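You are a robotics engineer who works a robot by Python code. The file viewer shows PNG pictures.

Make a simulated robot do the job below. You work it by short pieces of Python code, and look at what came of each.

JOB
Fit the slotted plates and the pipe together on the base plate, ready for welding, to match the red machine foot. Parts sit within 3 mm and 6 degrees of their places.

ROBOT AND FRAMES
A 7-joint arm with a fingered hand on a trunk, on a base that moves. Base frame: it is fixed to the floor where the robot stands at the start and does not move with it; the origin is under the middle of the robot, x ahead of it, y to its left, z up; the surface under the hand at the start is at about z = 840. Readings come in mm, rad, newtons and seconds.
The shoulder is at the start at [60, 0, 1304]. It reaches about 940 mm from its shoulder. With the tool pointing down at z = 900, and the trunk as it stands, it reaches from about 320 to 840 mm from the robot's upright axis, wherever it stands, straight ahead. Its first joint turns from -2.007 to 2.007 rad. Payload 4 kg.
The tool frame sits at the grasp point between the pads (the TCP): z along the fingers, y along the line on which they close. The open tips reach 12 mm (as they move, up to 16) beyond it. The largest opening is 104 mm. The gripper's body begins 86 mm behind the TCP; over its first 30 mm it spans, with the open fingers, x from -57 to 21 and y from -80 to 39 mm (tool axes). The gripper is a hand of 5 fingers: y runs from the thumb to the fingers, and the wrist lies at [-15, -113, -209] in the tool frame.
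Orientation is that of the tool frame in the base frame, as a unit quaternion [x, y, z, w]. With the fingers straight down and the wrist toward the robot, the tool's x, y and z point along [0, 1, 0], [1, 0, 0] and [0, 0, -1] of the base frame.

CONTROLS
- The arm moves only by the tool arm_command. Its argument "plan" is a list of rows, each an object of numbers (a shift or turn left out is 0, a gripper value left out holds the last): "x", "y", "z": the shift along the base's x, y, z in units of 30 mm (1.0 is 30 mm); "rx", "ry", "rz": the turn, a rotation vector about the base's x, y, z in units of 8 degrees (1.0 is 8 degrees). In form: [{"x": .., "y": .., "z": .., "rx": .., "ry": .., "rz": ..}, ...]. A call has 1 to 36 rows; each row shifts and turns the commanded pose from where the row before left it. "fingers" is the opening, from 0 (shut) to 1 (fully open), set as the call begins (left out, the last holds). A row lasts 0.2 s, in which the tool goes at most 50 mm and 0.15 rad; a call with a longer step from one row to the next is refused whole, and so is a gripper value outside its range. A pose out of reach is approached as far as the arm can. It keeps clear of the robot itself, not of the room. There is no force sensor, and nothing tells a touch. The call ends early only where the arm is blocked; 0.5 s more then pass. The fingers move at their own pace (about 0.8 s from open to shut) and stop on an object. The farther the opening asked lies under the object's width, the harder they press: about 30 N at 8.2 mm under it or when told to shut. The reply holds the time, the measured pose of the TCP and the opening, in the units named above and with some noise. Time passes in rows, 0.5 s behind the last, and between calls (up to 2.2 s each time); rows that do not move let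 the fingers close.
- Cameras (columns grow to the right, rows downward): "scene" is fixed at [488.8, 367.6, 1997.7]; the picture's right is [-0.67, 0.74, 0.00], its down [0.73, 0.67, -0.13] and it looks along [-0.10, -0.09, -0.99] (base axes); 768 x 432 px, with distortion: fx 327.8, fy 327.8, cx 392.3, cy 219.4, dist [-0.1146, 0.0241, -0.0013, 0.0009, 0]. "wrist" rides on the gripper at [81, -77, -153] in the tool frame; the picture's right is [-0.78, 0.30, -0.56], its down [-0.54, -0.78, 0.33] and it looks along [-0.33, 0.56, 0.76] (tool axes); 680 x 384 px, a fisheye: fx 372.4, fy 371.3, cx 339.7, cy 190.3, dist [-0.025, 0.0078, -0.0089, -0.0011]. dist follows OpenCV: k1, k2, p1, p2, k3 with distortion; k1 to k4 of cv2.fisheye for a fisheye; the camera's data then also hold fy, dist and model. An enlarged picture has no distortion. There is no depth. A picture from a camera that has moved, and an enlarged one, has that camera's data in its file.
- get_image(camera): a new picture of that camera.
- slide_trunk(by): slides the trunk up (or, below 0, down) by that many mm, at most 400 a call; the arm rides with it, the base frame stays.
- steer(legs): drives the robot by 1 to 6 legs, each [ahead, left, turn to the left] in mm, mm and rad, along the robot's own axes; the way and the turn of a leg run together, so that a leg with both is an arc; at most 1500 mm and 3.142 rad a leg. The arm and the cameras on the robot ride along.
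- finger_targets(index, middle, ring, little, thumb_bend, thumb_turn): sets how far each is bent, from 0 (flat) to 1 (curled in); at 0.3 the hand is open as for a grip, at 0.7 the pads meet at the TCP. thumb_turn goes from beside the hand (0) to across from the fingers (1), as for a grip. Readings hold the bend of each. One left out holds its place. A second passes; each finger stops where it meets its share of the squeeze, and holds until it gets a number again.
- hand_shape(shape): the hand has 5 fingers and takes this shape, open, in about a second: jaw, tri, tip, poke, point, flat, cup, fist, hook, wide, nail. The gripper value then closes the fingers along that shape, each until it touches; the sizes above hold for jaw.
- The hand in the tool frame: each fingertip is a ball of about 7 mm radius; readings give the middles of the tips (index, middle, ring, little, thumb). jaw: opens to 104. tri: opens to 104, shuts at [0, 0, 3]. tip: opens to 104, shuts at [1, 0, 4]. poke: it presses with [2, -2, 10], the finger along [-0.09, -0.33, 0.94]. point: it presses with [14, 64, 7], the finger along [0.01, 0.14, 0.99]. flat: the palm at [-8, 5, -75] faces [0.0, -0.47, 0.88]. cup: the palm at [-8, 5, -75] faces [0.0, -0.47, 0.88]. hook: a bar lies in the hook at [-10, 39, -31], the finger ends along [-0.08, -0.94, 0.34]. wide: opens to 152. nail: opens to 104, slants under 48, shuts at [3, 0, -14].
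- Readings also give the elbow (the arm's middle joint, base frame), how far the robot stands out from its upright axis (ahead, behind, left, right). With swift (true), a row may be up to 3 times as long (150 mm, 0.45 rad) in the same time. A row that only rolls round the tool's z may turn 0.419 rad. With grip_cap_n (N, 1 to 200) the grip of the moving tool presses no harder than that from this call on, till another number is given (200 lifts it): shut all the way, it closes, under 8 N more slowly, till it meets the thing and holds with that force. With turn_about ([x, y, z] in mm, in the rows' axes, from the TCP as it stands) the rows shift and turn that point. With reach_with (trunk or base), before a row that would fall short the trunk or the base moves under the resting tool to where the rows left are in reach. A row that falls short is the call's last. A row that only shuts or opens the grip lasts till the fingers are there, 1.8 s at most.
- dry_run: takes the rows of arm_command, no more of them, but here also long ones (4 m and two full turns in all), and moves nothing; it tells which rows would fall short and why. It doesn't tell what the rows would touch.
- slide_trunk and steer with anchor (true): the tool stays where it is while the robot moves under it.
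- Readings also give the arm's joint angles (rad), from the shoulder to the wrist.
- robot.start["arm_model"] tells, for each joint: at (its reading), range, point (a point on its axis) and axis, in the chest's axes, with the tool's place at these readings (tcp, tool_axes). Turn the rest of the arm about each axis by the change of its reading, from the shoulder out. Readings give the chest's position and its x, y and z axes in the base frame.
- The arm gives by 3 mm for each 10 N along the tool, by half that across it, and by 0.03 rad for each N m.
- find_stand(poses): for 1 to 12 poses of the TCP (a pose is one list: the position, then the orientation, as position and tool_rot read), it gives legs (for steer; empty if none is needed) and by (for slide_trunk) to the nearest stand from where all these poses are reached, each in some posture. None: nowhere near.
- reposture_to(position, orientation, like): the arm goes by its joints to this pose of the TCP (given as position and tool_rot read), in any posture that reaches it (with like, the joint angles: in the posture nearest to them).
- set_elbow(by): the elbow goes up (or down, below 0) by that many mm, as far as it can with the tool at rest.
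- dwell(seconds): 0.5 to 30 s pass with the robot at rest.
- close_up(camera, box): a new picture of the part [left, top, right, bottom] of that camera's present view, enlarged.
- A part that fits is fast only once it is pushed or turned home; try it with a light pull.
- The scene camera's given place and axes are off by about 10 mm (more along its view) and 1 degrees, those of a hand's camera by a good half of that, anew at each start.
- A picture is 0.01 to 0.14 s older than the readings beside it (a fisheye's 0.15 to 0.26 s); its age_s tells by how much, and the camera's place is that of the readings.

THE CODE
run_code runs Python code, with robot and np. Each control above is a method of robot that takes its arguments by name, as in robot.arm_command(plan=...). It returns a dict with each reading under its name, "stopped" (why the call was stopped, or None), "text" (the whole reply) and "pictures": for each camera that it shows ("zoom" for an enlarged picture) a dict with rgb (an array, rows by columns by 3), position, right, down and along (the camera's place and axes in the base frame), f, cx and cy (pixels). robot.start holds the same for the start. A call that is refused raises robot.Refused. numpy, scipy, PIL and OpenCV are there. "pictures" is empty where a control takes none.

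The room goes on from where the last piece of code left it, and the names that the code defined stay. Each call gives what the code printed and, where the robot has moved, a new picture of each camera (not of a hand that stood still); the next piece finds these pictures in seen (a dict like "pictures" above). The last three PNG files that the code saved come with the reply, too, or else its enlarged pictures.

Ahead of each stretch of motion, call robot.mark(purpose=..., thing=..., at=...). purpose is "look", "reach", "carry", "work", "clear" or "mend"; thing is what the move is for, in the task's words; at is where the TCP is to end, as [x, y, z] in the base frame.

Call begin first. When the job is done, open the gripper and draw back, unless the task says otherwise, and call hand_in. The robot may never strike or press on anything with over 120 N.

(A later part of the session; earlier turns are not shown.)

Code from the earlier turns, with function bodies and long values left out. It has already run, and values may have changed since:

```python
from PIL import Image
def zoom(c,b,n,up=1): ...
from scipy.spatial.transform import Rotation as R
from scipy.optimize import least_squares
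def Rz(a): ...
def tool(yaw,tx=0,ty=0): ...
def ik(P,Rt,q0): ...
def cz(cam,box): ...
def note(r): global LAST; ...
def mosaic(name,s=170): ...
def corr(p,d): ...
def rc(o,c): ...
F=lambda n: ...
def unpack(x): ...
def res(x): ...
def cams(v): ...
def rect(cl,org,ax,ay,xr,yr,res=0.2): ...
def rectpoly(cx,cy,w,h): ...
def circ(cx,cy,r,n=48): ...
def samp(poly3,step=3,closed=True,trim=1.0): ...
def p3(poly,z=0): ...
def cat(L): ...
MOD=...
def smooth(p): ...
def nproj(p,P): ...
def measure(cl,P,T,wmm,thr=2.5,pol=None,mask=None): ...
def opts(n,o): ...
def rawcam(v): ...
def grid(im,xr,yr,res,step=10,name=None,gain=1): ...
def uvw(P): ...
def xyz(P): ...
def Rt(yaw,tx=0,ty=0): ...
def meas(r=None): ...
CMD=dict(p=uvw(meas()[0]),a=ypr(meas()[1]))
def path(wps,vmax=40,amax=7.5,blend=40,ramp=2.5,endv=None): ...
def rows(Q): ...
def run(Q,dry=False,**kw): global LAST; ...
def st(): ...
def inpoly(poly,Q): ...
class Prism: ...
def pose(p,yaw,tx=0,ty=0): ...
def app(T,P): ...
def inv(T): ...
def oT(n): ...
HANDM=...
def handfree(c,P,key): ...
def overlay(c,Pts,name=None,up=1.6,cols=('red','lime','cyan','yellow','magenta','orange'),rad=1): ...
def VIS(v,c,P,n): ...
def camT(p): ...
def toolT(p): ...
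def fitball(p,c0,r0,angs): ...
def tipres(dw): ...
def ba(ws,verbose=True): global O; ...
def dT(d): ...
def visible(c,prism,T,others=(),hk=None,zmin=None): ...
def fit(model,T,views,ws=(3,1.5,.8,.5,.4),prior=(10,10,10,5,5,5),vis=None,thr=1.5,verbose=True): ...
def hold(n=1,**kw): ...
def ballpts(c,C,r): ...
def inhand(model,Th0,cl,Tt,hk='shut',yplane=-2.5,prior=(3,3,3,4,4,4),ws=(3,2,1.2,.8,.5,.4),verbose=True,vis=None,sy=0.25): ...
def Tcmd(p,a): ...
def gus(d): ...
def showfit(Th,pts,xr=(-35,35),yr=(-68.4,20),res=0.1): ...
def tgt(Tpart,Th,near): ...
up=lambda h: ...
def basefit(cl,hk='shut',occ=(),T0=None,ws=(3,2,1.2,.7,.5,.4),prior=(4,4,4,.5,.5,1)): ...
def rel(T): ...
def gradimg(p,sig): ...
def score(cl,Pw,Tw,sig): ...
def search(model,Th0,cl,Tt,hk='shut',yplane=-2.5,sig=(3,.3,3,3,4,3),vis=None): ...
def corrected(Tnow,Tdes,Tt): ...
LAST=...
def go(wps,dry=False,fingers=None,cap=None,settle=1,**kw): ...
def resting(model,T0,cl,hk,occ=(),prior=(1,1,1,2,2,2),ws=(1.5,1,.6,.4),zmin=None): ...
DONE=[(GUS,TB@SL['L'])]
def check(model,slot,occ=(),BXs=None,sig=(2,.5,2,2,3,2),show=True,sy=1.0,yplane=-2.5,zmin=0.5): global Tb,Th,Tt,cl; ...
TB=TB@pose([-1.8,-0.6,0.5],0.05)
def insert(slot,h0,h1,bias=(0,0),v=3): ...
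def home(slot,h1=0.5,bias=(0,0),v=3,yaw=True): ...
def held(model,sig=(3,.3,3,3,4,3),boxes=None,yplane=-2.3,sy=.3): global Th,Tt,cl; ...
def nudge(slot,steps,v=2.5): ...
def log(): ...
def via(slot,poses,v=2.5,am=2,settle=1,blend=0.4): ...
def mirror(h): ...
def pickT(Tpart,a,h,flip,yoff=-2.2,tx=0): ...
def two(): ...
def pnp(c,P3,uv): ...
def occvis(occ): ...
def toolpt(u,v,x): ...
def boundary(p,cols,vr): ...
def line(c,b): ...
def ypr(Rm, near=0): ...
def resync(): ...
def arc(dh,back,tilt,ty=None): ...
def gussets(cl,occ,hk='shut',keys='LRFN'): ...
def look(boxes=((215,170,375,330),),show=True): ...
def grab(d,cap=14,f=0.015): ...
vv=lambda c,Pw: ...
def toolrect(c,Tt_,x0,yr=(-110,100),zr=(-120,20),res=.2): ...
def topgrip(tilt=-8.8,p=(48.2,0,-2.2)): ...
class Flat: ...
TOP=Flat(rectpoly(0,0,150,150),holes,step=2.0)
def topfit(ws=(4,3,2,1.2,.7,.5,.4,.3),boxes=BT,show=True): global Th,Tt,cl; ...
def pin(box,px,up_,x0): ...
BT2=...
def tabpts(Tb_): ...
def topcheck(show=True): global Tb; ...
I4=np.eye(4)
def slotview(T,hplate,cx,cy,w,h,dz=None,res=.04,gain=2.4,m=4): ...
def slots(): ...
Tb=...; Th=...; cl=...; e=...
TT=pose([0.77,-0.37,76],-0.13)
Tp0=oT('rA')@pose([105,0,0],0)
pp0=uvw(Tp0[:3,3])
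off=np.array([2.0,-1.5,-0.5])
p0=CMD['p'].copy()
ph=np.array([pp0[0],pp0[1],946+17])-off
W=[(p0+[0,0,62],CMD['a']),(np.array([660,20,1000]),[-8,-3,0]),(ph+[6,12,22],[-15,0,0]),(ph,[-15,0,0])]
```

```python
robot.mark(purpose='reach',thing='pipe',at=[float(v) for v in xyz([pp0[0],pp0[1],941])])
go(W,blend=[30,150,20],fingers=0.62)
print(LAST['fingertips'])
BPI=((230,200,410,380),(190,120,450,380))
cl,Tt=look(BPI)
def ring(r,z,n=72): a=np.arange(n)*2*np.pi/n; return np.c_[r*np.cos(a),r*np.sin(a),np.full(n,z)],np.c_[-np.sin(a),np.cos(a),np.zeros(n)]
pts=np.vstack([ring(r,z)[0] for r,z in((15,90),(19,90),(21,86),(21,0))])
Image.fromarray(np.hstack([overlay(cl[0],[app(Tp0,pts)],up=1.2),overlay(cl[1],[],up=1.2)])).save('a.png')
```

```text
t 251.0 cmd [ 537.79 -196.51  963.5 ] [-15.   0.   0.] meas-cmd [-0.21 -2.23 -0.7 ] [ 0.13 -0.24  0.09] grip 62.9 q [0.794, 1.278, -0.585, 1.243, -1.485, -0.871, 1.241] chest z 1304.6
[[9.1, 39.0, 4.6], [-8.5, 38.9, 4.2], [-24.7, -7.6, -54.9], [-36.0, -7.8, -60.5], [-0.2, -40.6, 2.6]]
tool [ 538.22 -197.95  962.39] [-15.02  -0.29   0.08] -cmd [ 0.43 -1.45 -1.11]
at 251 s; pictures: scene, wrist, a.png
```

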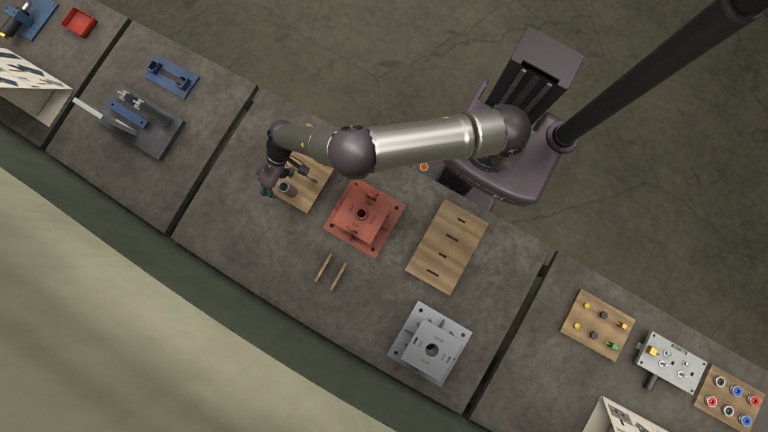

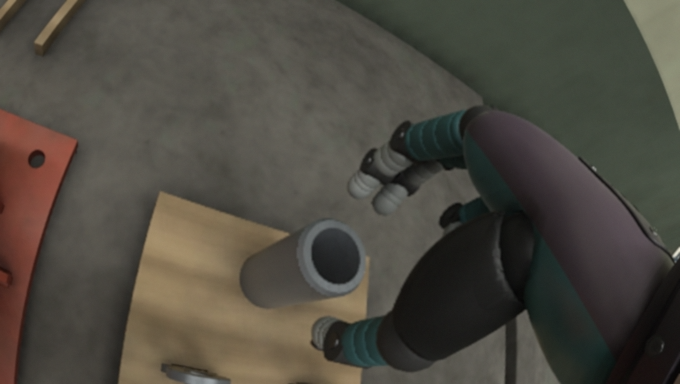

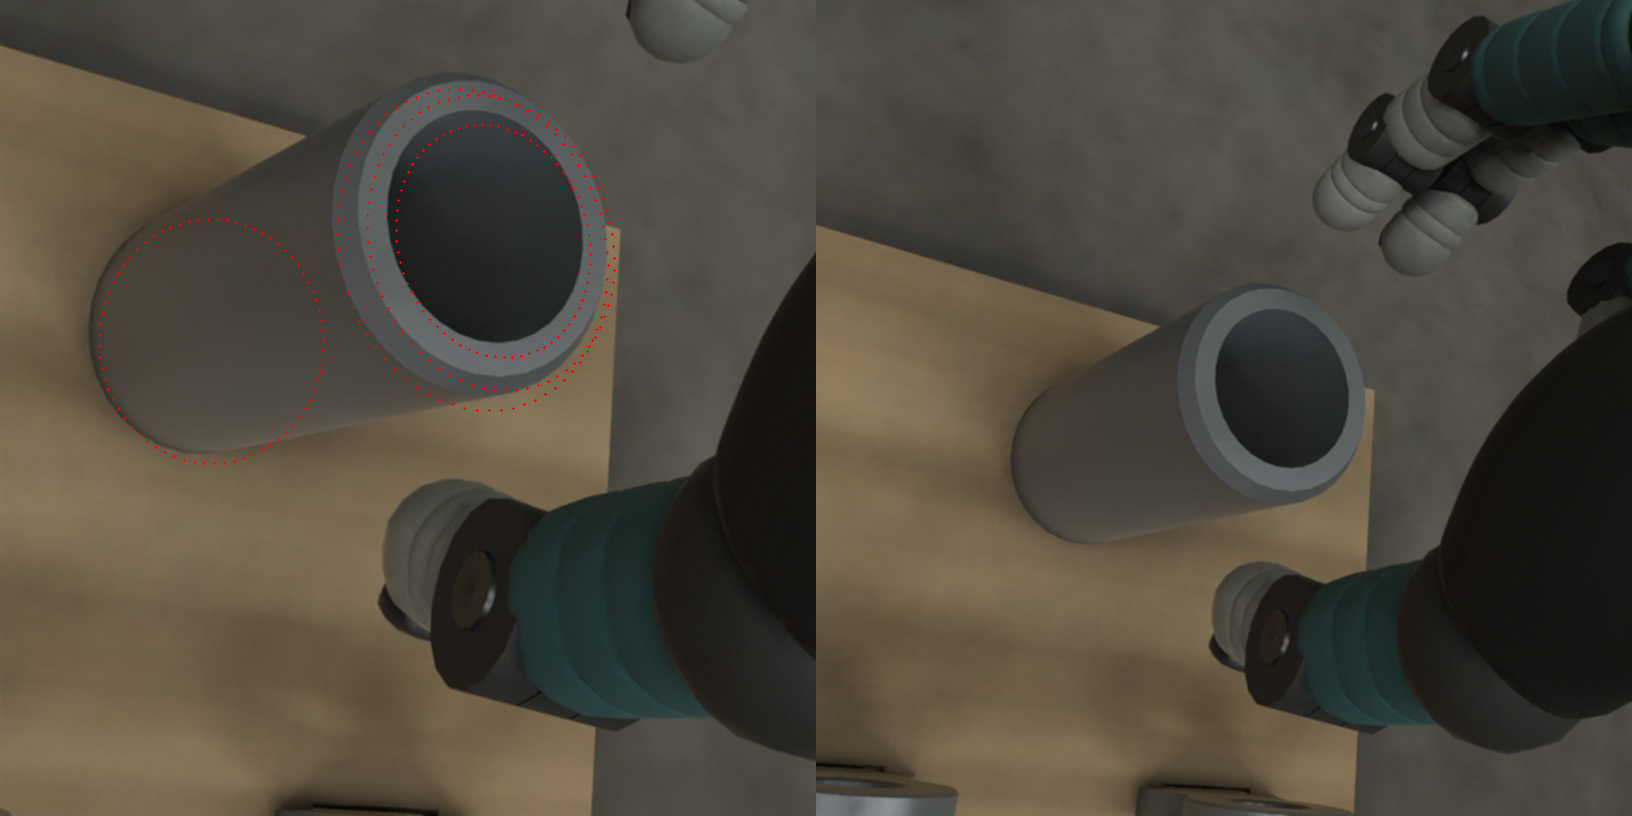

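```python
PD=dict(ri=15.,rt=19.,R=21.,hc=4.,L=90.,rs=19.,hs=9.5)
def pipepts(T,C,D,spigot=False,n=96):
    """visible edges of the pipe; origin on the axis at the shoulder"""
    c=app(inv(T),C); az=np.arctan2(c[1],c[0]); dist=np.hypot(c[0],c[1]); L=[]; tag=[]
    a=np.arange(n)*2*np.pi/n
    def arc(r,z,half,t):
        b=az+np.linspace(-half,half,int(n*half/np.pi),endpoint=False) if False else az+np.linspace(-half,half,t[1])
        L.append((np.c_[r*np.cos(b),r*np.sin(b),np.full(len(b),z)],np.c_[-np.sin(b),np.cos(b),np.zeros(len(b))])); tag.extend([t[0]]*len(b))
    al=np.arccos(min(1,D['R']/dist))
    arc(D['ri'],D['L'],np.pi*.99,('ri',80)); arc(D['rt'],D['L'],np.pi*.99,('rt',90)); arc(D['R'],D['L']-D['hc'],al+.3,('ch',50)); arc(D['R'],0,al,('sh',50))
    zs=np.linspace(2,D['L']-D['hc']-2,40)
    for s in(1,-1):
        b=az+s*al; L.append((np.c_[np.full(40,D['R']*np.cos(b)),np.full(40,D['R']*np.sin(b)),zs],np.tile([0,0,1.],(40,1)))); tag.extend(['sil']*40)
    return np.vstack([l[0] for l in L]),np.vstack([l[1] for l in L]),np.array(tag)
def pipefit(T0,cl,hk,free=(),prior=(4,4,4,3,3),ws=(3,2,1.2,.7,.5,.4,.3),vis=None,skip=(),dsig=2.0,extra=None):
    c=cl[0]; x=np.zeros(5+len(free)); prior=np.r_[prior,[dsig]*len(free)]
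    piv=up(80)
    def get(x):
        D=dict(PD); 
        for k,v in zip(free,x[5:]): D[k]+=v
        return T0@piv@dT(np.r_[x[:5],0])@inv(piv),D
    for w in ws:
        T,D=get(x); P,Tg,tag=pipepts(T,c['position'],D); Pw=app(T,P); m=~np.isin(tag,skip)
        if hk: m&=handfree(c,Pw,hk)
        if vis: m&=vis(c,Pw)
        I,XY,N,z,St=measure(cl,Pw,Tg@T[:3,:3].T,w,thr=1.2,mask=m)
        def res(x,raw=False):
            T,D=get(x); P=pipepts(T,c['position'],D)[0]; e=((nproj(c,app(T,P[I]))[0]-XY)*N).sum(1)*z
            if raw: return e
            e=e/max(.1,w/4); return np.r_[np.sign(e)*np.sqrt(np.log1p(e**2))*.5,x/prior,extra(T) if extra else []]
        s=least_squares(res,x,max_nfev=30); x=s.x
    e=res(x,True); sd=np.sqrt(np.diag(np.linalg.pinv(s.jac.T@s.jac))); T,D=get(x)
    print(' pipe d',x,'sd',sd,'n %d/%d'%(len(e),m.sum()),{t:(int((tag[I]==t).sum()),round(float(np.median(e[tag[I]==t])),2),round(float(np.median(abs(e[tag[I]==t]))),2)) for t in set(tag[I])})
    pipefit.pts=Pw[m]; return T,D
Tp,D=pipefit(Tp0@pose([1.5,1.5,0],0),cl,'top',free=('ri','rt','R','hc','L'),prior=(4,4,.7,.15,.15))
print(D,uvw(Tp[:3,3]),rel(inv(Tp0)@Tp))
overlay(cl[0],[pipefit.pts],'a.png',up=1.5)
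Tr=fit(MOD['rA'],oT('rA'),[(cl,'top')],prior=(4,4,4,.3,.3,.5)) if 'rA' in MOD else None
print(MOD.keys())
```

```text
 pipe d [-0.21  0.7   0.03  0.12  0.02 -0.07 -0.03 -0.04 -0.99  1.01] sd [0.18 0.31 0.69 0.09 0.06 0.06 0.07 0.07 0.12 0.37] n 345/350 {np.str_('ri'): (80, 0.0, 0.01), np.str_('ch'): (49, 0.01, 0.03), np.str_('rt'): (90, 0.0, 0.02), np.str_('sh'): (50, -0.01, 0.03), np.str_('sil'): (76, -0.02, 0.04)}
{'ri': np.float64(14.930536463233791), 'rt': np.float64(18.96805244127453), 'R': np.float64(20.96431303596138), 'hc': np.float64(3.011503380780803), 'L': np.float64(91.00937734847675), 'rs': 19.0, 'hs': 9.5} [ 541.06 -195.64  856.22] [1.26 2.37 0.03 0.12 0.02 0.  ]
 fit d [-0.   -1.86  1.13 -0.01 -0.   -0.02] sd [4.   2.11 3.42 0.3  0.3  0.5 ] n 1/200 med 0.01 in 1.00
dict_keys(['base', 'top', 'redb', 'redt', 'rA', 'rB'])
at 251 s; pictures: a.png
```

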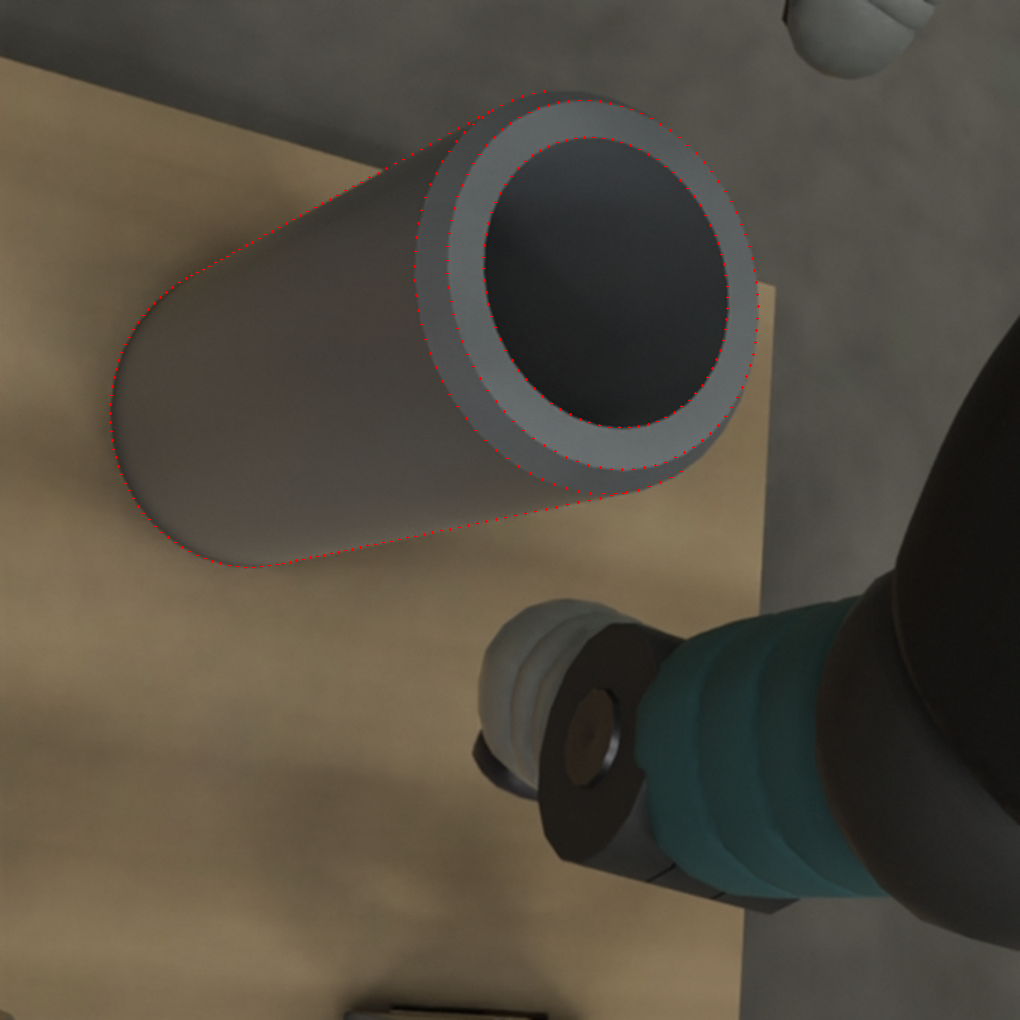

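```python
PD.update(ri=14.95,rt=18.94,R=20.93,hc=3.0)
Tp,D=pipefit(Tp,cl,'top',free=('L',),prior=(4,4,4,1,1)); print(D['L'],uvw(Tp[:3,3]),rel(inv(Tp0)@Tp))
PD['L']=float(D['L'])
topc=app(Tp,np.array([0,0,PD['L']])); print('top centre in tool',app(inv(Tt),topc))
want=topc-Tt[:3,:3]@np.array([0,-0.3,-4.8])
d=uvw(want-Tt[:3,3]); print(d)
a=CMD['a']+[0,0.2,0]
go([(CMD['p']+[d[0],d[1],-7],a),(CMD['p']+d,a)],vmax=8,ramp=1.5,blend=4)
cl,Tt=look(BPI); Tp,_=pipefit(Tp,cl,'top',prior=(4,4,4,1,1)); topc=app(Tp,np.array([0,0,PD['L']])); print('top centre in tool',app(inv(Tt),topc),'axis',Tt[:3,:3].T@Tp[:3,2])
overlay(cl[0],[pipefit.pts],'a.png',up=1.2)
```

```text
pipe d [-0.07  0.13  0.67  0.09  0.05  0.52] sd [0.04 0.07 0.47 0.08 0.05 0.42] n 345/350 {np.str_('ri'): (80, 0.02, 0.02), np.str_('ch'): (48, -0.01, 0.02), np.str_('rt'): (90, -0.01, 0.02), np.str_('sh'): (50, -0.0, 0.03), np.str_('sil'): (77, -0.02, 0.04)}
90.51546183506046 [ 540.92 -195.39  856.88] [1.12 2.62 0.7  0.2  0.06 0.  ]
top centre in tool [ 2.86  2.05 15.  ]
[  3.12   2.16 -19.79]
t 252.3 cmd [ 540.91 -194.35  943.71] [-15.    0.2   0. ] meas-cmd [ 0.29 -2.44 -0.71] [-0.03  0.37  0.07] grip 62.9 q [0.791, 1.321, -0.576, 1.211, -1.478, -0.85, 1.246] chest z 1304.6
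tool [ 542.41 -196.06  942.64] [-15.01   0.51  -0.01] -cmd [ 1.5  -1.7  -1.07]
 pipe d [-0.47 -1.74 -0.61 -0.17  0.03] sd [0.03 0.06 0.1  0.04 0.03] n 345/350 {np.str_('ri'): (80, 0.02, 0.02), np.str_('ch'): (49, -0.01, 0.02), np.str_('rt'): (90, -0.01, 0.02), np.str_('sh'): (50, -0.02, 0.03), np.str_('sil'): (76, -0.02, 0.03)}
top centre in tool [-1.8  -1.48 -4.13] axis [-0.   -0.01 -1.  ]
at 252 s; pictures: scene, wrist, a.png
```

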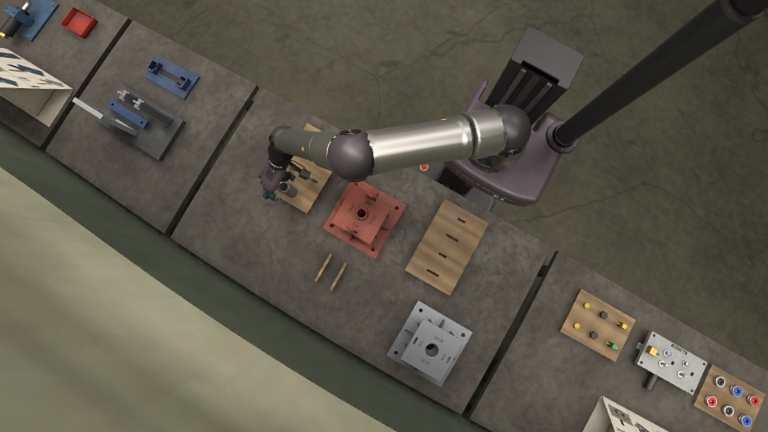

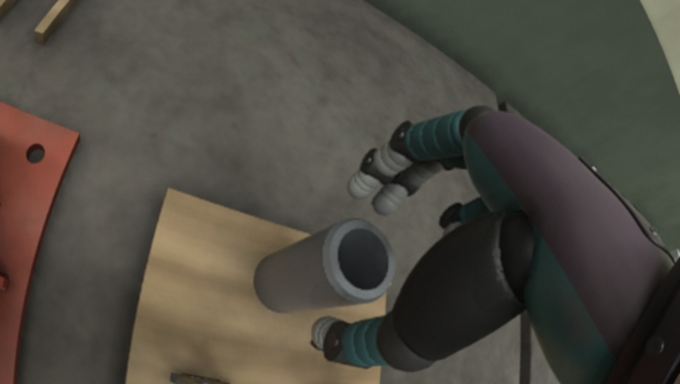

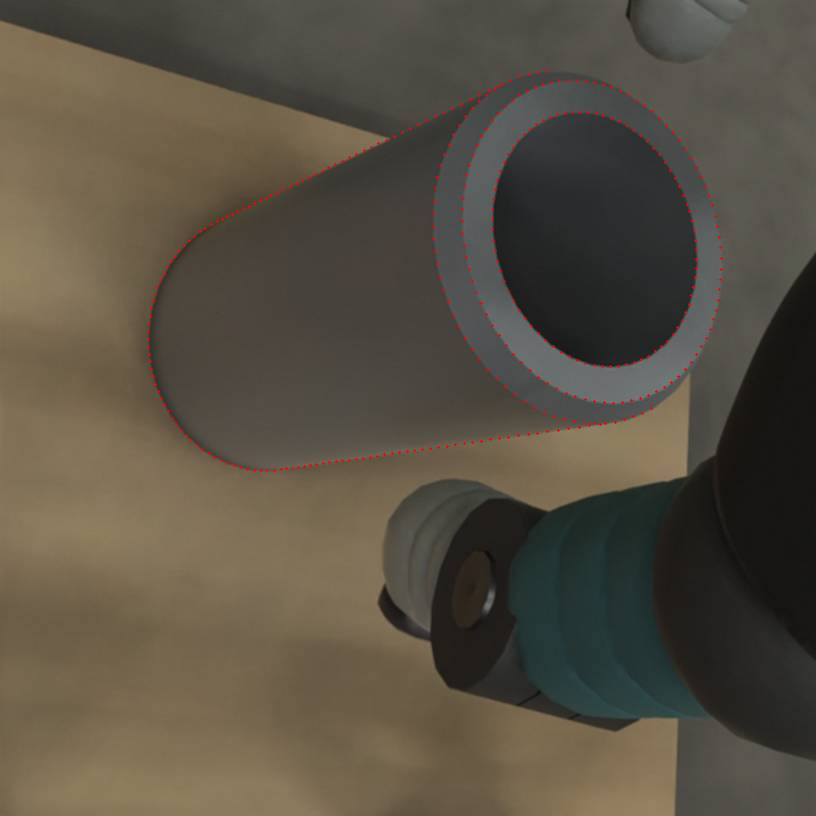

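```python
want=topc-Tt[:3,:3]@np.array([0,-0.3,-5.0]); d=uvw(want-Tt[:3,3]); print(d)
Tpr=Tp.copy()
grab(d,cap=16,f=0.25)
def tipsvis(c,Pw,Tt_=None):
    m=np.ones(len(Pw),bool); C=c['position']
    for i in (0,1,4):
        q=app(Tt,np.array(LAST['fingertips'][i],float)); dd=Pw-C; L=np.linalg.norm(dd,axis=1); dd/=L[:,None]; s=dd@(q-C)
        m&=~((np.linalg.norm(C+dd*s[:,None]-q,axis=1)<9.5))
    return m
HANDM['pipe']=np.array([[425,200],[470,160],[470,100],[680,100],[680,384],[440,384],[420,355],[350,345],[312,325],[312,290],[335,284],[385,280],[398,262],[412,235]],float)
cl,Tt=look(BPI); Tp,_=pipefit(Tp,cl,'pipe',prior=(4,4,4,3,3),vis=tipsvis); topc=app(Tp,np.array([0,0,PD['L']])); print('top centre in tool',app(inv(Tt),topc),'axis',np.degrees(Tt[:3,:3].T@Tp[:3,2]))
Th=inv(Tt)@Tp
overlay(cl[0],[pipefit.pts],'a.png',up=1.2)
```

```text
[-1.61 -1.43 -0.86]
t 253.4 cmd [ 539.3  -195.78  942.85] [-15.    0.2   0. ] meas-cmd [ 0.05 -1.51 -0.25] [0.13 0.21 0.07] grip 36.1 q [0.796, 1.325, -0.578, 1.208, -1.478, -0.853, 1.244] chest z 1304.5
t 254.1 cmd [ 539.3  -195.78  942.85] [-15.    0.2   0. ] meas-cmd [ 0.14 -1.54 -0.15] [0.13 0.21 0.07] grip 35.5 q [0.796, 1.323, -0.576, 1.208, -1.477, -0.853, 1.243] chest z 1304.6
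[[9.9, 23.2, 3.8], [-9.0, 23.0, 2.9], [-25.4, -6.8, -62.9], [-36.2, -6.8, -69.5], [0.4, -26.1, 3.4]] [0.58, 0.58, 1.0, 1.0, 0.55, 1.0]
tool [ 541.08 -197.9   944.13] [-14.96   0.5    0.01] -cmd [ 1.78 -2.11  1.28]
 pipe d [-0.03 -0.29  2.79  0.09  0.03] sd [0.07 0.09 0.16 0.04 0.04] n 199/204 {np.str_('ri'): (43, 0.01, 0.02), np.str_('ch'): (24, -0.02, 0.02), np.str_('rt'): (33, -0.02, 0.03), np.str_('sh'): (49, -0.01, 0.02), np.str_('sil'): (50, -0.03, 0.04)}
top centre in tool [ 0.02 -0.62 -5.44] axis [ -0.08  -0.35 -57.29]
at 254 s; pictures: scene, wrist, a.png
```

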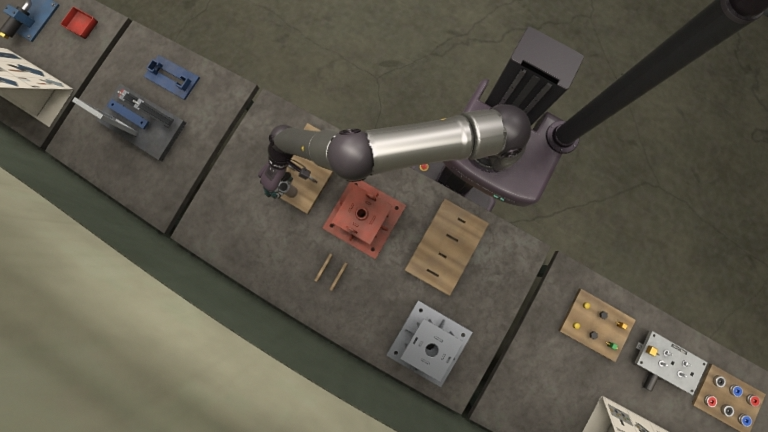

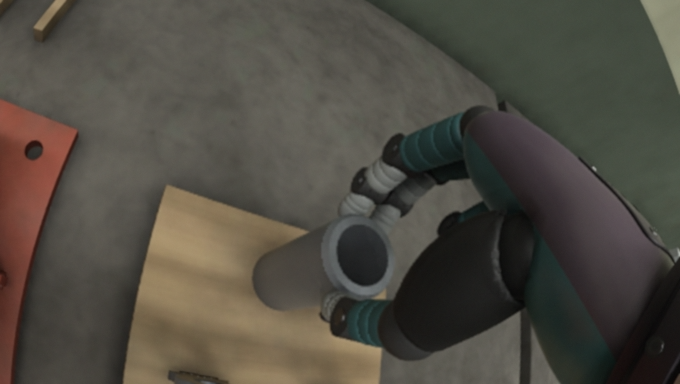

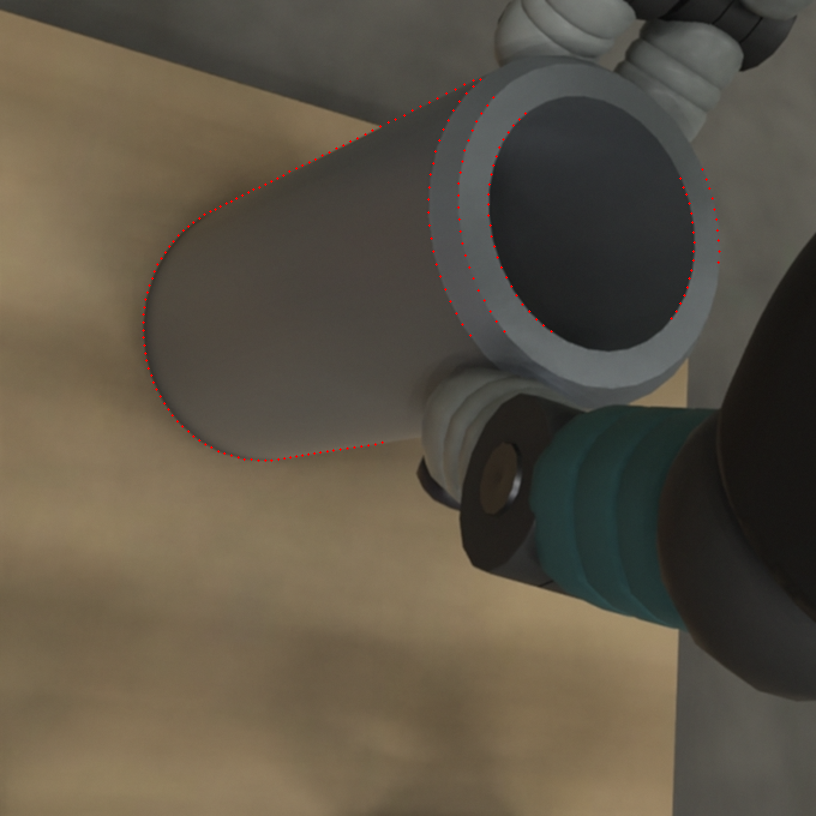

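```python
pdest=uvw(app(TB,np.array([0,0,87.])))
robot.mark(purpose='carry',thing='pipe',at=[float(v) for v in xyz(pdest)])
go([(CMD['p']+[0,0,26],CMD['a'])],vmax=7,ramp=2)
HANDM['pipe']=np.array([[425,200],[470,160],[470,100],[680,100],[680,384],[440,384],[420,355],[350,345],[314,325],[314,292],[332,285],[352,290],[362,296],[385,293],[400,268],[412,235]],float)
def pipeheld(boxes=BPI,vis=None,prior=(4,4,4,3,3),skip=(),show=True):
    global cl,Tt,Th
    cl,Tt=look(boxes); T,_=pipefit(Tt@Th,cl,'pipe',prior=prior,vis=vis,skip=skip); Th=inv(Tt)@T
    print('top centre in tool',app(Th,np.array([0,0,PD['L']])),'axis',np.degrees(Th[:2,2]),'tips',[LAST['fingertips'][i] for i in (0,1,4)])
    if show: overlay(cl[0],[pipefit.pts],'a.png',up=1.2)
    return T
T=pipeheld()
z=cz('wrist',(235,240,315,320)); Image.fromarray(np.clip(z['rgb']*1.8,0,255).astype('uint8')).save('b.png')
```

```text
t 255.7 cmd [ 539.3  -195.78  968.85] [-15.    0.2   0. ] meas-cmd [ 2.56 -2.18 -0.75] [ 0.13  0.29 -0.01] grip 33.5 q [0.78, 1.272, -0.599, 1.236, -1.508, -0.874, 1.274] chest z 1304.5
tool [ 541.97 -199.46  968.56] [-15.     0.39  -0.05] -cmd [ 2.67 -3.68 -0.29]
 pipe d [-0.04 -0.4  -0.58  0.26  0.11] sd [0.05 0.07 0.11 0.04 0.03] n 294/298 {np.str_('ri'): (80, 0.02, 0.02), np.str_('ch'): (31, -0.02, 0.02), np.str_('rt'): (79, -0.02, 0.03), np.str_('sh'): (49, -0.0, 0.06), np.str_('sil'): (55, -0.03, 0.04)}
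top centre in tool [-0.42 -0.53 -4.86] axis [-0.3  -0.18] tips [[9.9, 23.2, 3.8], [-9.0, 22.4, 4.4], [0.4, -26.1, 3.4]]
at 256 s; pictures: scene, wrist, a.png, b.png
```

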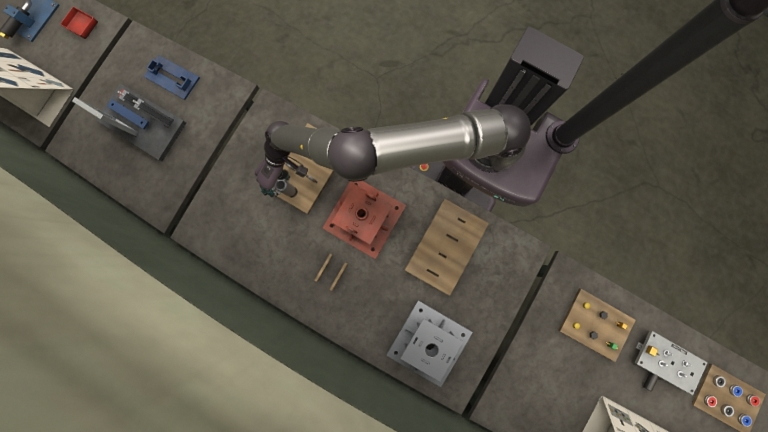

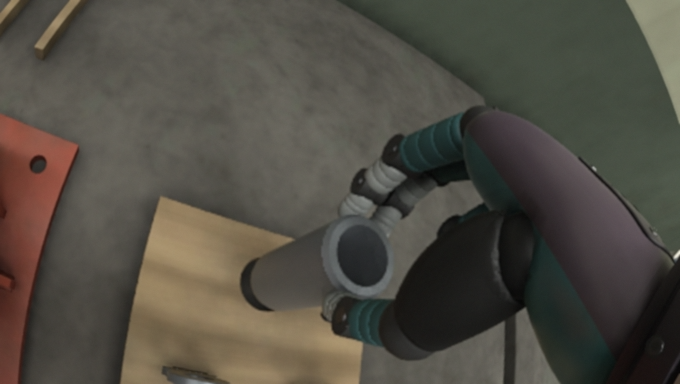

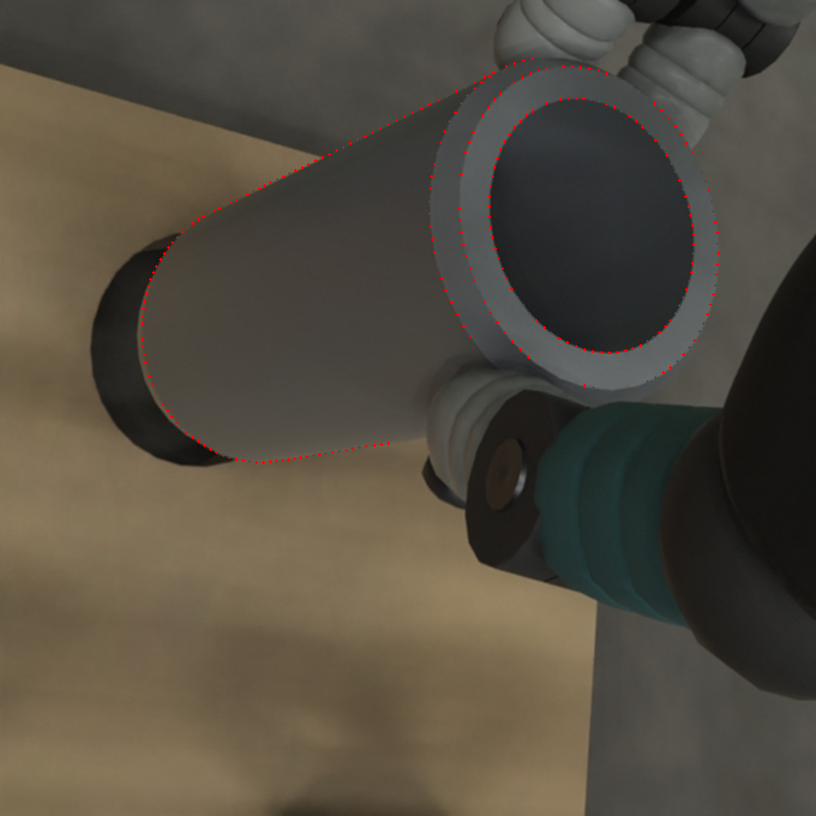

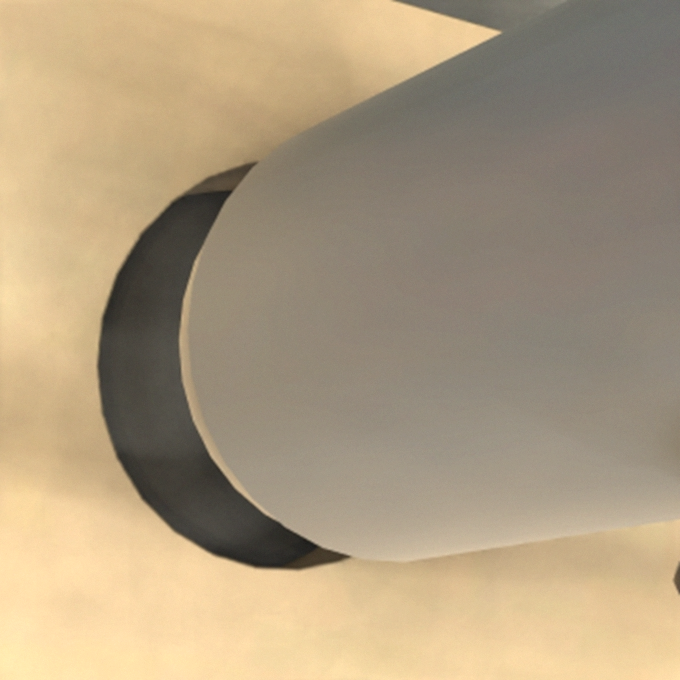

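```python
def pipeto(Tnow,Tt_,Tb_,x,y,h,dyaw=0,tilt=(0,0),gain=1.0):
    """command that stands the pipe at (x,y,h) of the base; the hand turns by dyaw"""
    zd=Tb_[:3,:3]@np.array([np.radians(tilt[0]),np.radians(tilt[1]),1.]); zd/=np.linalg.norm(zd)
    Rm=R.from_rotvec(zd*np.radians(dyaw)).as_matrix()@R.from_rotvec(np.cross(Tnow[:3,2],zd)*gain).as_matrix()
    Td=np.eye(4); Td[:3,:3]=Rm@Tnow[:3,:3]; Td[:3,3]=app(Tb_,np.array([x,y,h],float))
    return corrected(Tnow,Td,Tt_)
p,a=pipeto(T,Tt,TB,0.4,-0.2,92,dyaw=15); print(p,a)
p=p+np.array([0.7,-1.9,0])
p0=CMD['p'].copy()
W=[(np.array([675,-20,1005]),CMD['a']*0.7+a*0.3),(np.array([p[0]-8,330,p[2]+12]),a),(p+[0,-8,10],a),(p,a)]
kw=dict(vmax=32,amax=3,blend=[110,60,10],ramp=4)
go(W,dry=True,**kw); go(W,**kw)
BPB=((230,200,410,380),(100,140,300,384),(20,200,200,384))
T=pipeheld(BPB,prior=(3,3,3,2,2))
```

```text
[ 759.22  497.81 1026.26] [-0.   -0.01 -0.25]
29 every row is in reach
fingertips at the last pose, as now bent (base frame): [[653.0, 664.0, 1022.0], [657.0, 646.0, 1022.0], [634.0, 625.0, 1092.0], [635.0, 613.0, 1096.0], [608.0, 644.0, 1023.0]]
t 262.6 cmd [ 759.92  495.91 1026.26] [-0.   -0.01 -0.25] meas-cmd [ 1.62 -2.73  0.84] [-0.26  0.19  0.11] grip 31.9 q [-0.527, 0.929, -0.267, 1.602, -0.925, 0.052, 1.344] chest z 1304.8
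tool [ 762.02  492.34 1027.25] [-0.32  0.01 -0.19] -cmd [ 2.1  -3.57  0.99]
 pipe d [ 0.21 -0.17 -0.13 -0.04  0.14] sd [0.05 0.07 0.11 0.05 0.04] n 271/300 {np.str_('ri'): (80, 0.02, 0.02), np.str_('ch'): (28, -0.02, 0.03), np.str_('rt'): (78, -0.03, 0.03), np.str_('sh'): (32, -0.03, 0.05), np.str_('sil'): (53, -0.02, 0.06)}
top centre in tool [-0.52 -0.26 -4.73] axis [-0.23 -0.06] tips [[9.1, 22.3, 4.2], [-8.3, 23.2, 3.4], [-1.3, -25.9, 2.9]]
at 263 s; pictures: scene, wrist, a.png
```

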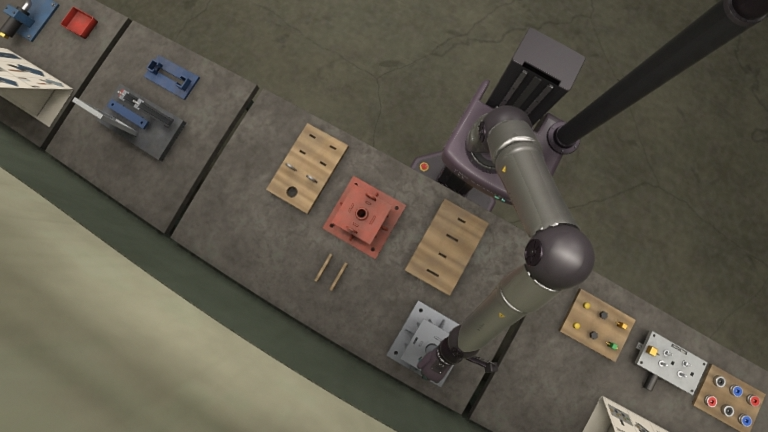

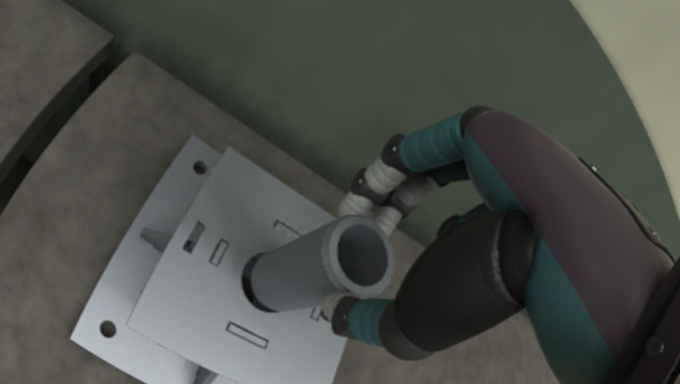

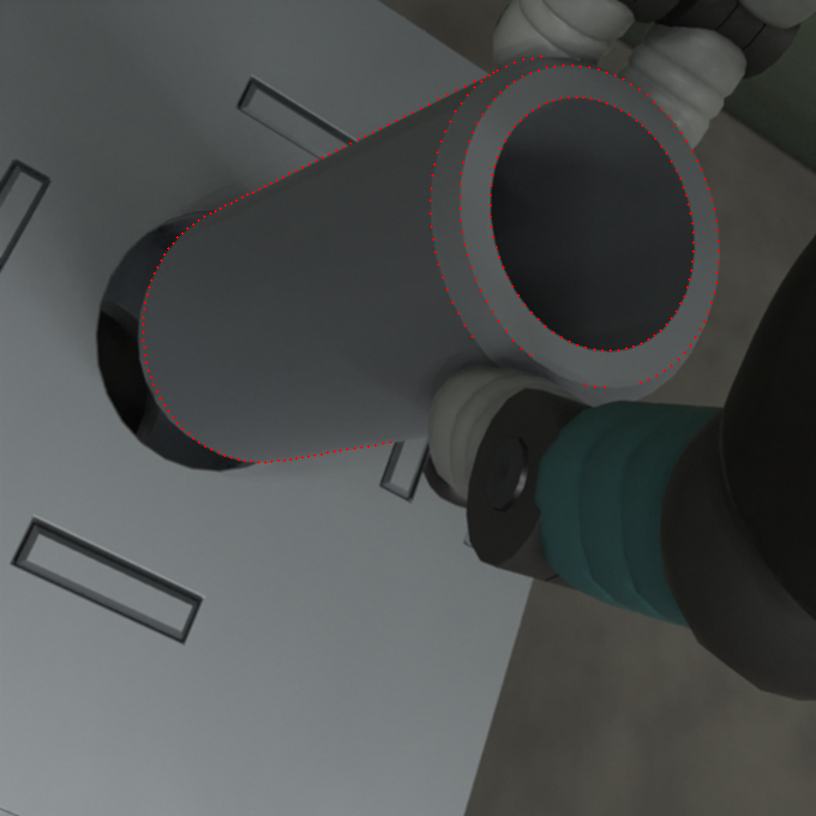

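```python
class Cyl:
    def __init__(s,r,z0,z1): s.r,s.z0,s.z1=r,z0,z1
    def blocks(s,C,P):
        B=np.zeros(len(P),bool); d=C-P
        for z in np.linspace(s.z0,s.z1,25):
            t=(z-P[:,2])/d[:,2]; Q=P+d*t[:,None]; B|=(t>0)&(np.hypot(Q[:,0],Q[:,1])<s.r)
        return B
CY=Cyl(22.0,-8,91)
k=TOP.P[:,2]>-0.01; k&=np.abs(TOP.T[:,2])<.1
TOPF=(TOP.P[k],TOP.T[k])
HANDM['pipe2']=np.array([[338,215],[345,180],[385,135],[470,100],[680,100],[680,384],[440,384],[420,360],[350,348],[314,325],[314,292],[338,280]],float)
def asmfit(extra=(),hk='pipe2',sep=True):
    global Tb,Ttp
    occ=list(extra)
    Ttp=fit(TOPF,TB@TT,[(cl,hk)],ws=(3,2,1.2,.7,.5,.4,.3),prior=(4,4,4,.5,.5,1),vis=occvis(occ),thr=1.5); asmfit.t=app(Ttp,TOPF[0])[fit.last[0][1]]
    Tb=basefit(cl,hk=hk,occ=occ+[(TOP,Ttp)]+DONE[:8],T0=Ttp@inv(TT),prior=(2,2,2,.3,.3,.5),ws=(1.5,1,.7,.5,.4,.3)); asmfit.b=app(Tb,MOD['base'][0])[fit.last[0][1]]
    print('top in base',rel(inv(Tb)@Ttp))
    if not sep: return
    M=cat([MOD['base'],(app(TT,TOPF[0]),TOPF[1]@TT[:3,:3].T)]); nb=len(MOD['base'][0])
    def vis(c,Pw):
        m=occvis(occ)(c,Pw); m[:nb]&=occvis([(TOP,Ttp)]+DONE[:8])(c,Pw[:nb]); return m
    return fit(M,Ttp@inv(TT),[(cl,hk)],ws=(1,.7,.5,.4,.3),prior=(2,2,2,.5,.5,1),vis=vis,thr=1.5)
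def pipecheck(show=True,skip=()):
    global Tj
    def vis(c,Pw): return (app(inv(TB),Pw)[:,2]>76.8)
    T=pipeheld(BPB,prior=(2,2,2,1.5,1.5),vis=vis,show=False,skip=skip)
    Tj=asmfit([(CY,T)])
    for nm,F in (('base',Tb),('top',Ttp@inv(TT)),('joint',Tj)):
        E=inv(F)@T; ax=E[:3,2]; o=E[:3,3]
        print(nm,'shoulder',o,'lean deg',np.degrees(ax[:2]),'axis at top plate',(o+ax*(73-o[2]))[:2]-TT[:2,3],'spigot end',(o-ax*9.5)[:2])
    if show: Image.fromarray(np.hstack([overlay(c,[pipefit.pts,asmfit.b,asmfit.t],up=1.1) for c in cl[:2]])).save('a.png')
    return T
T=pipecheck()
```

```text
tool [ 762.02  492.34 1027.25] [-0.32  0.01 -0.19] -cmd [ 2.1  -3.57  0.99]
 pipe d [ 0.   -0.   -0.01 -0.    0.  ] sd [0.05 0.07 0.11 0.05 0.04] n 274/300 {np.str_('ri'): (80, 0.02, 0.02), np.str_('ch'): (28, -0.02, 0.03), np.str_('rt'): (79, -0.02, 0.03), np.str_('sh'): (34, -0.03, 0.05), np.str_('sil'): (53, -0.03, 0.06)}
top centre in tool [-0.52 -0.25 -4.72] axis [-0.23 -0.06] tips [[9.1, 22.3, 4.2], [-8.3, 23.2, 3.4], [-1.3, -25.9, 2.9]]
 fit d [ 0.63 -0.61  0.48 -0.25 -0.25  0.23] sd [0.03 0.03 0.1  0.1  0.09 0.03] n 361/374 med 0.07 in 0.97
 fit d [ 0.02  0.11  0.45 -0.    0.08 -0.12] sd [0.04 0.04 0.13 0.14 0.13 0.02] n 151/196 med 0.03 in 0.93
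top in base [ 0.64 -0.49 75.55  0.   -0.08 -0.01]
 fit d [-0.03  0.11  0.1   0.04 -0.03 -0.1 ] sd [0.03 0.03 0.06 0.03 0.02 0.02] n 513/571 med 0.08 in 0.90
base shoulder [ 0.19 -1.61 92.21] lean deg [ 0.12 -0.29] axis at top plate [-0.63 -1.15] spigot end [ 0.17 -1.56]
top shoulder [ 0.33 -1.5  92.67] lean deg [ 0.21 -0.29] axis at top plate [-0.51 -1.03] spigot end [ 0.3  -1.45]
joint shoulder [ 0.41 -1.54 92.57] lean deg [ 0.23 -0.24] axis at top plate [-0.44 -1.09] spigot end [ 0.37 -1.5 ]
at 263 s; pictures: a.png
```

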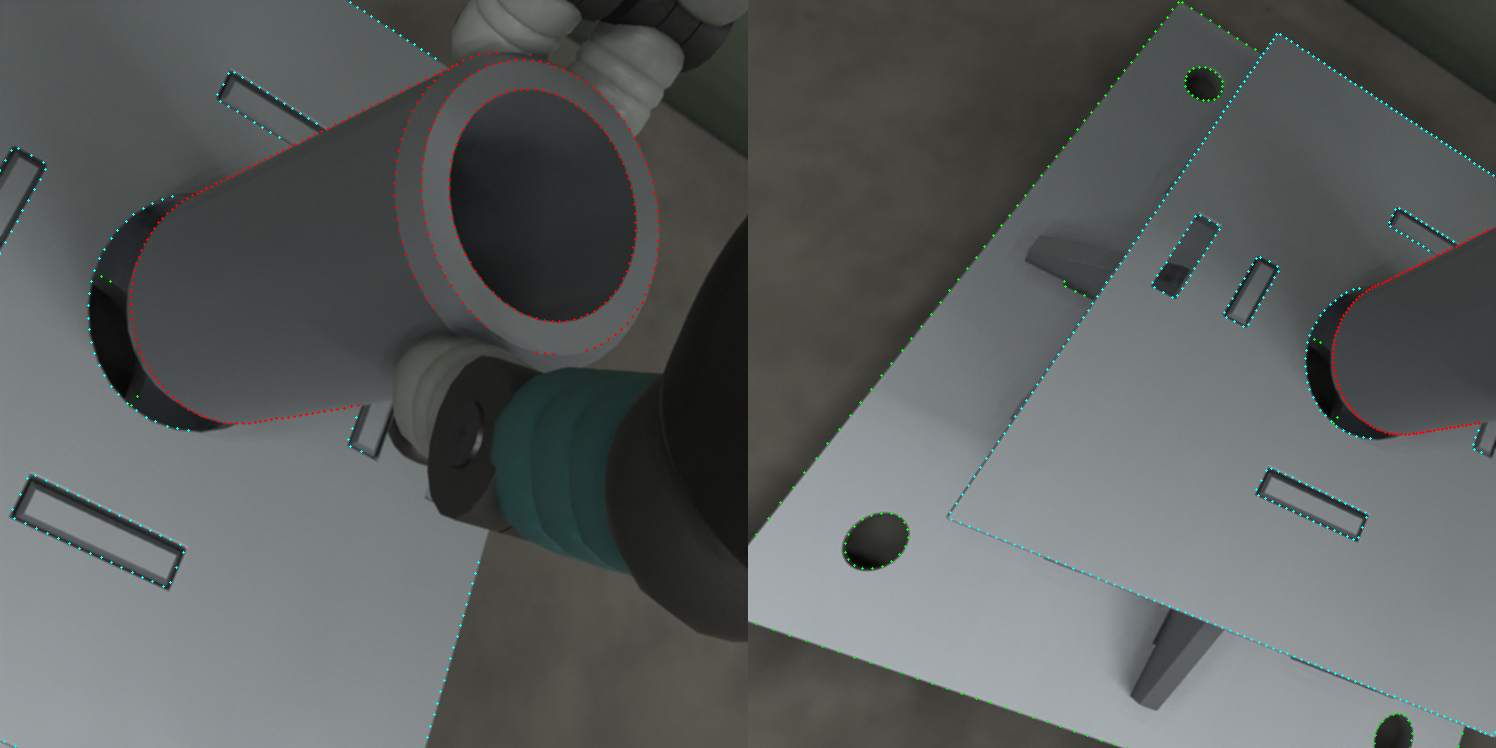

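```python
TT=pose([0.68,-0.45,75.6],-0.05); Tb=Tj
nudge(I4,[(0.2,1.1,-4),(0.2,1.1,-14)],v=4)
T=pipecheck()
```

```text
t 264.0 cmd [ 760.2   496.96 1012.25] [-0.   -0.01 -0.25] meas-cmd [-0.35 -3.5   0.15] [-0.17  0.19  0.11] grip 31.8 q [-0.56, 0.97, -0.311, 1.588, -0.908, 0.019, 1.363] chest z 1304.8
tool [ 761.11  495.2  1012.66] [-0.36  0.07  0.04] -cmd [ 0.91 -1.76  0.4 ]
 pipe d [-0.89  0.8   0.17  0.83  0.27] sd [0.05 0.08 0.12 0.05 0.04] n 272/295 {np.str_('ri'): (80, 0.03, 0.03), np.str_('ch'): (29, -0.01, 0.04), np.str_('rt'): (72, -0.02, 0.04), np.str_('sh'): (47, 0.01, 0.11), np.str_('sil'): (44, 0.02, 0.03)}
top centre in tool [-0.11 -1.23 -4.89] axis [-0.96  0.41] tips [[9.1, 22.3, 4.2], [-8.1, 21.4, 4.8], [-1.6, -27.0, 3.8]]
 fit d [-0.62  1.6  -0.26 -0.05 -0.26  0.12] sd [0.03 0.03 0.11 0.11 0.11 0.03] n 310/335 med 0.07 in 0.98
 fit d [-0.15  0.09  0.07 -0.    0.07 -0.05] sd [0.04 0.04 0.15 0.14 0.12 0.02] n 145/197 med 0.03 in 0.92
top in base [ 0.73 -0.54 75.54  0.   -0.07 -0.  ]
 fit d [-0.13  0.07  0.07  0.05  0.09 -0.03] sd [0.03 0.03 0.06 0.03 0.02 0.02] n 455/532 med 0.06 in 0.97
base shoulder [-1.22  1.01 78.95] lean deg [ 0.68 -1.05] axis at top plate [-1.97  1.57] spigot end [-1.33  1.19]
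top shoulder [-1.26  1.1  79.01] lean deg [ 0.76 -1.04] axis at top plate [-2.02  1.66] spigot end [-1.39  1.28]
joint shoulder [-1.26  1.09 78.94] lean deg [ 0.67 -1.  ] axis at top plate [-2.01  1.65] spigot end [-1.37  1.26]
at 264 s; pictures: scene, wrist, a.png
```

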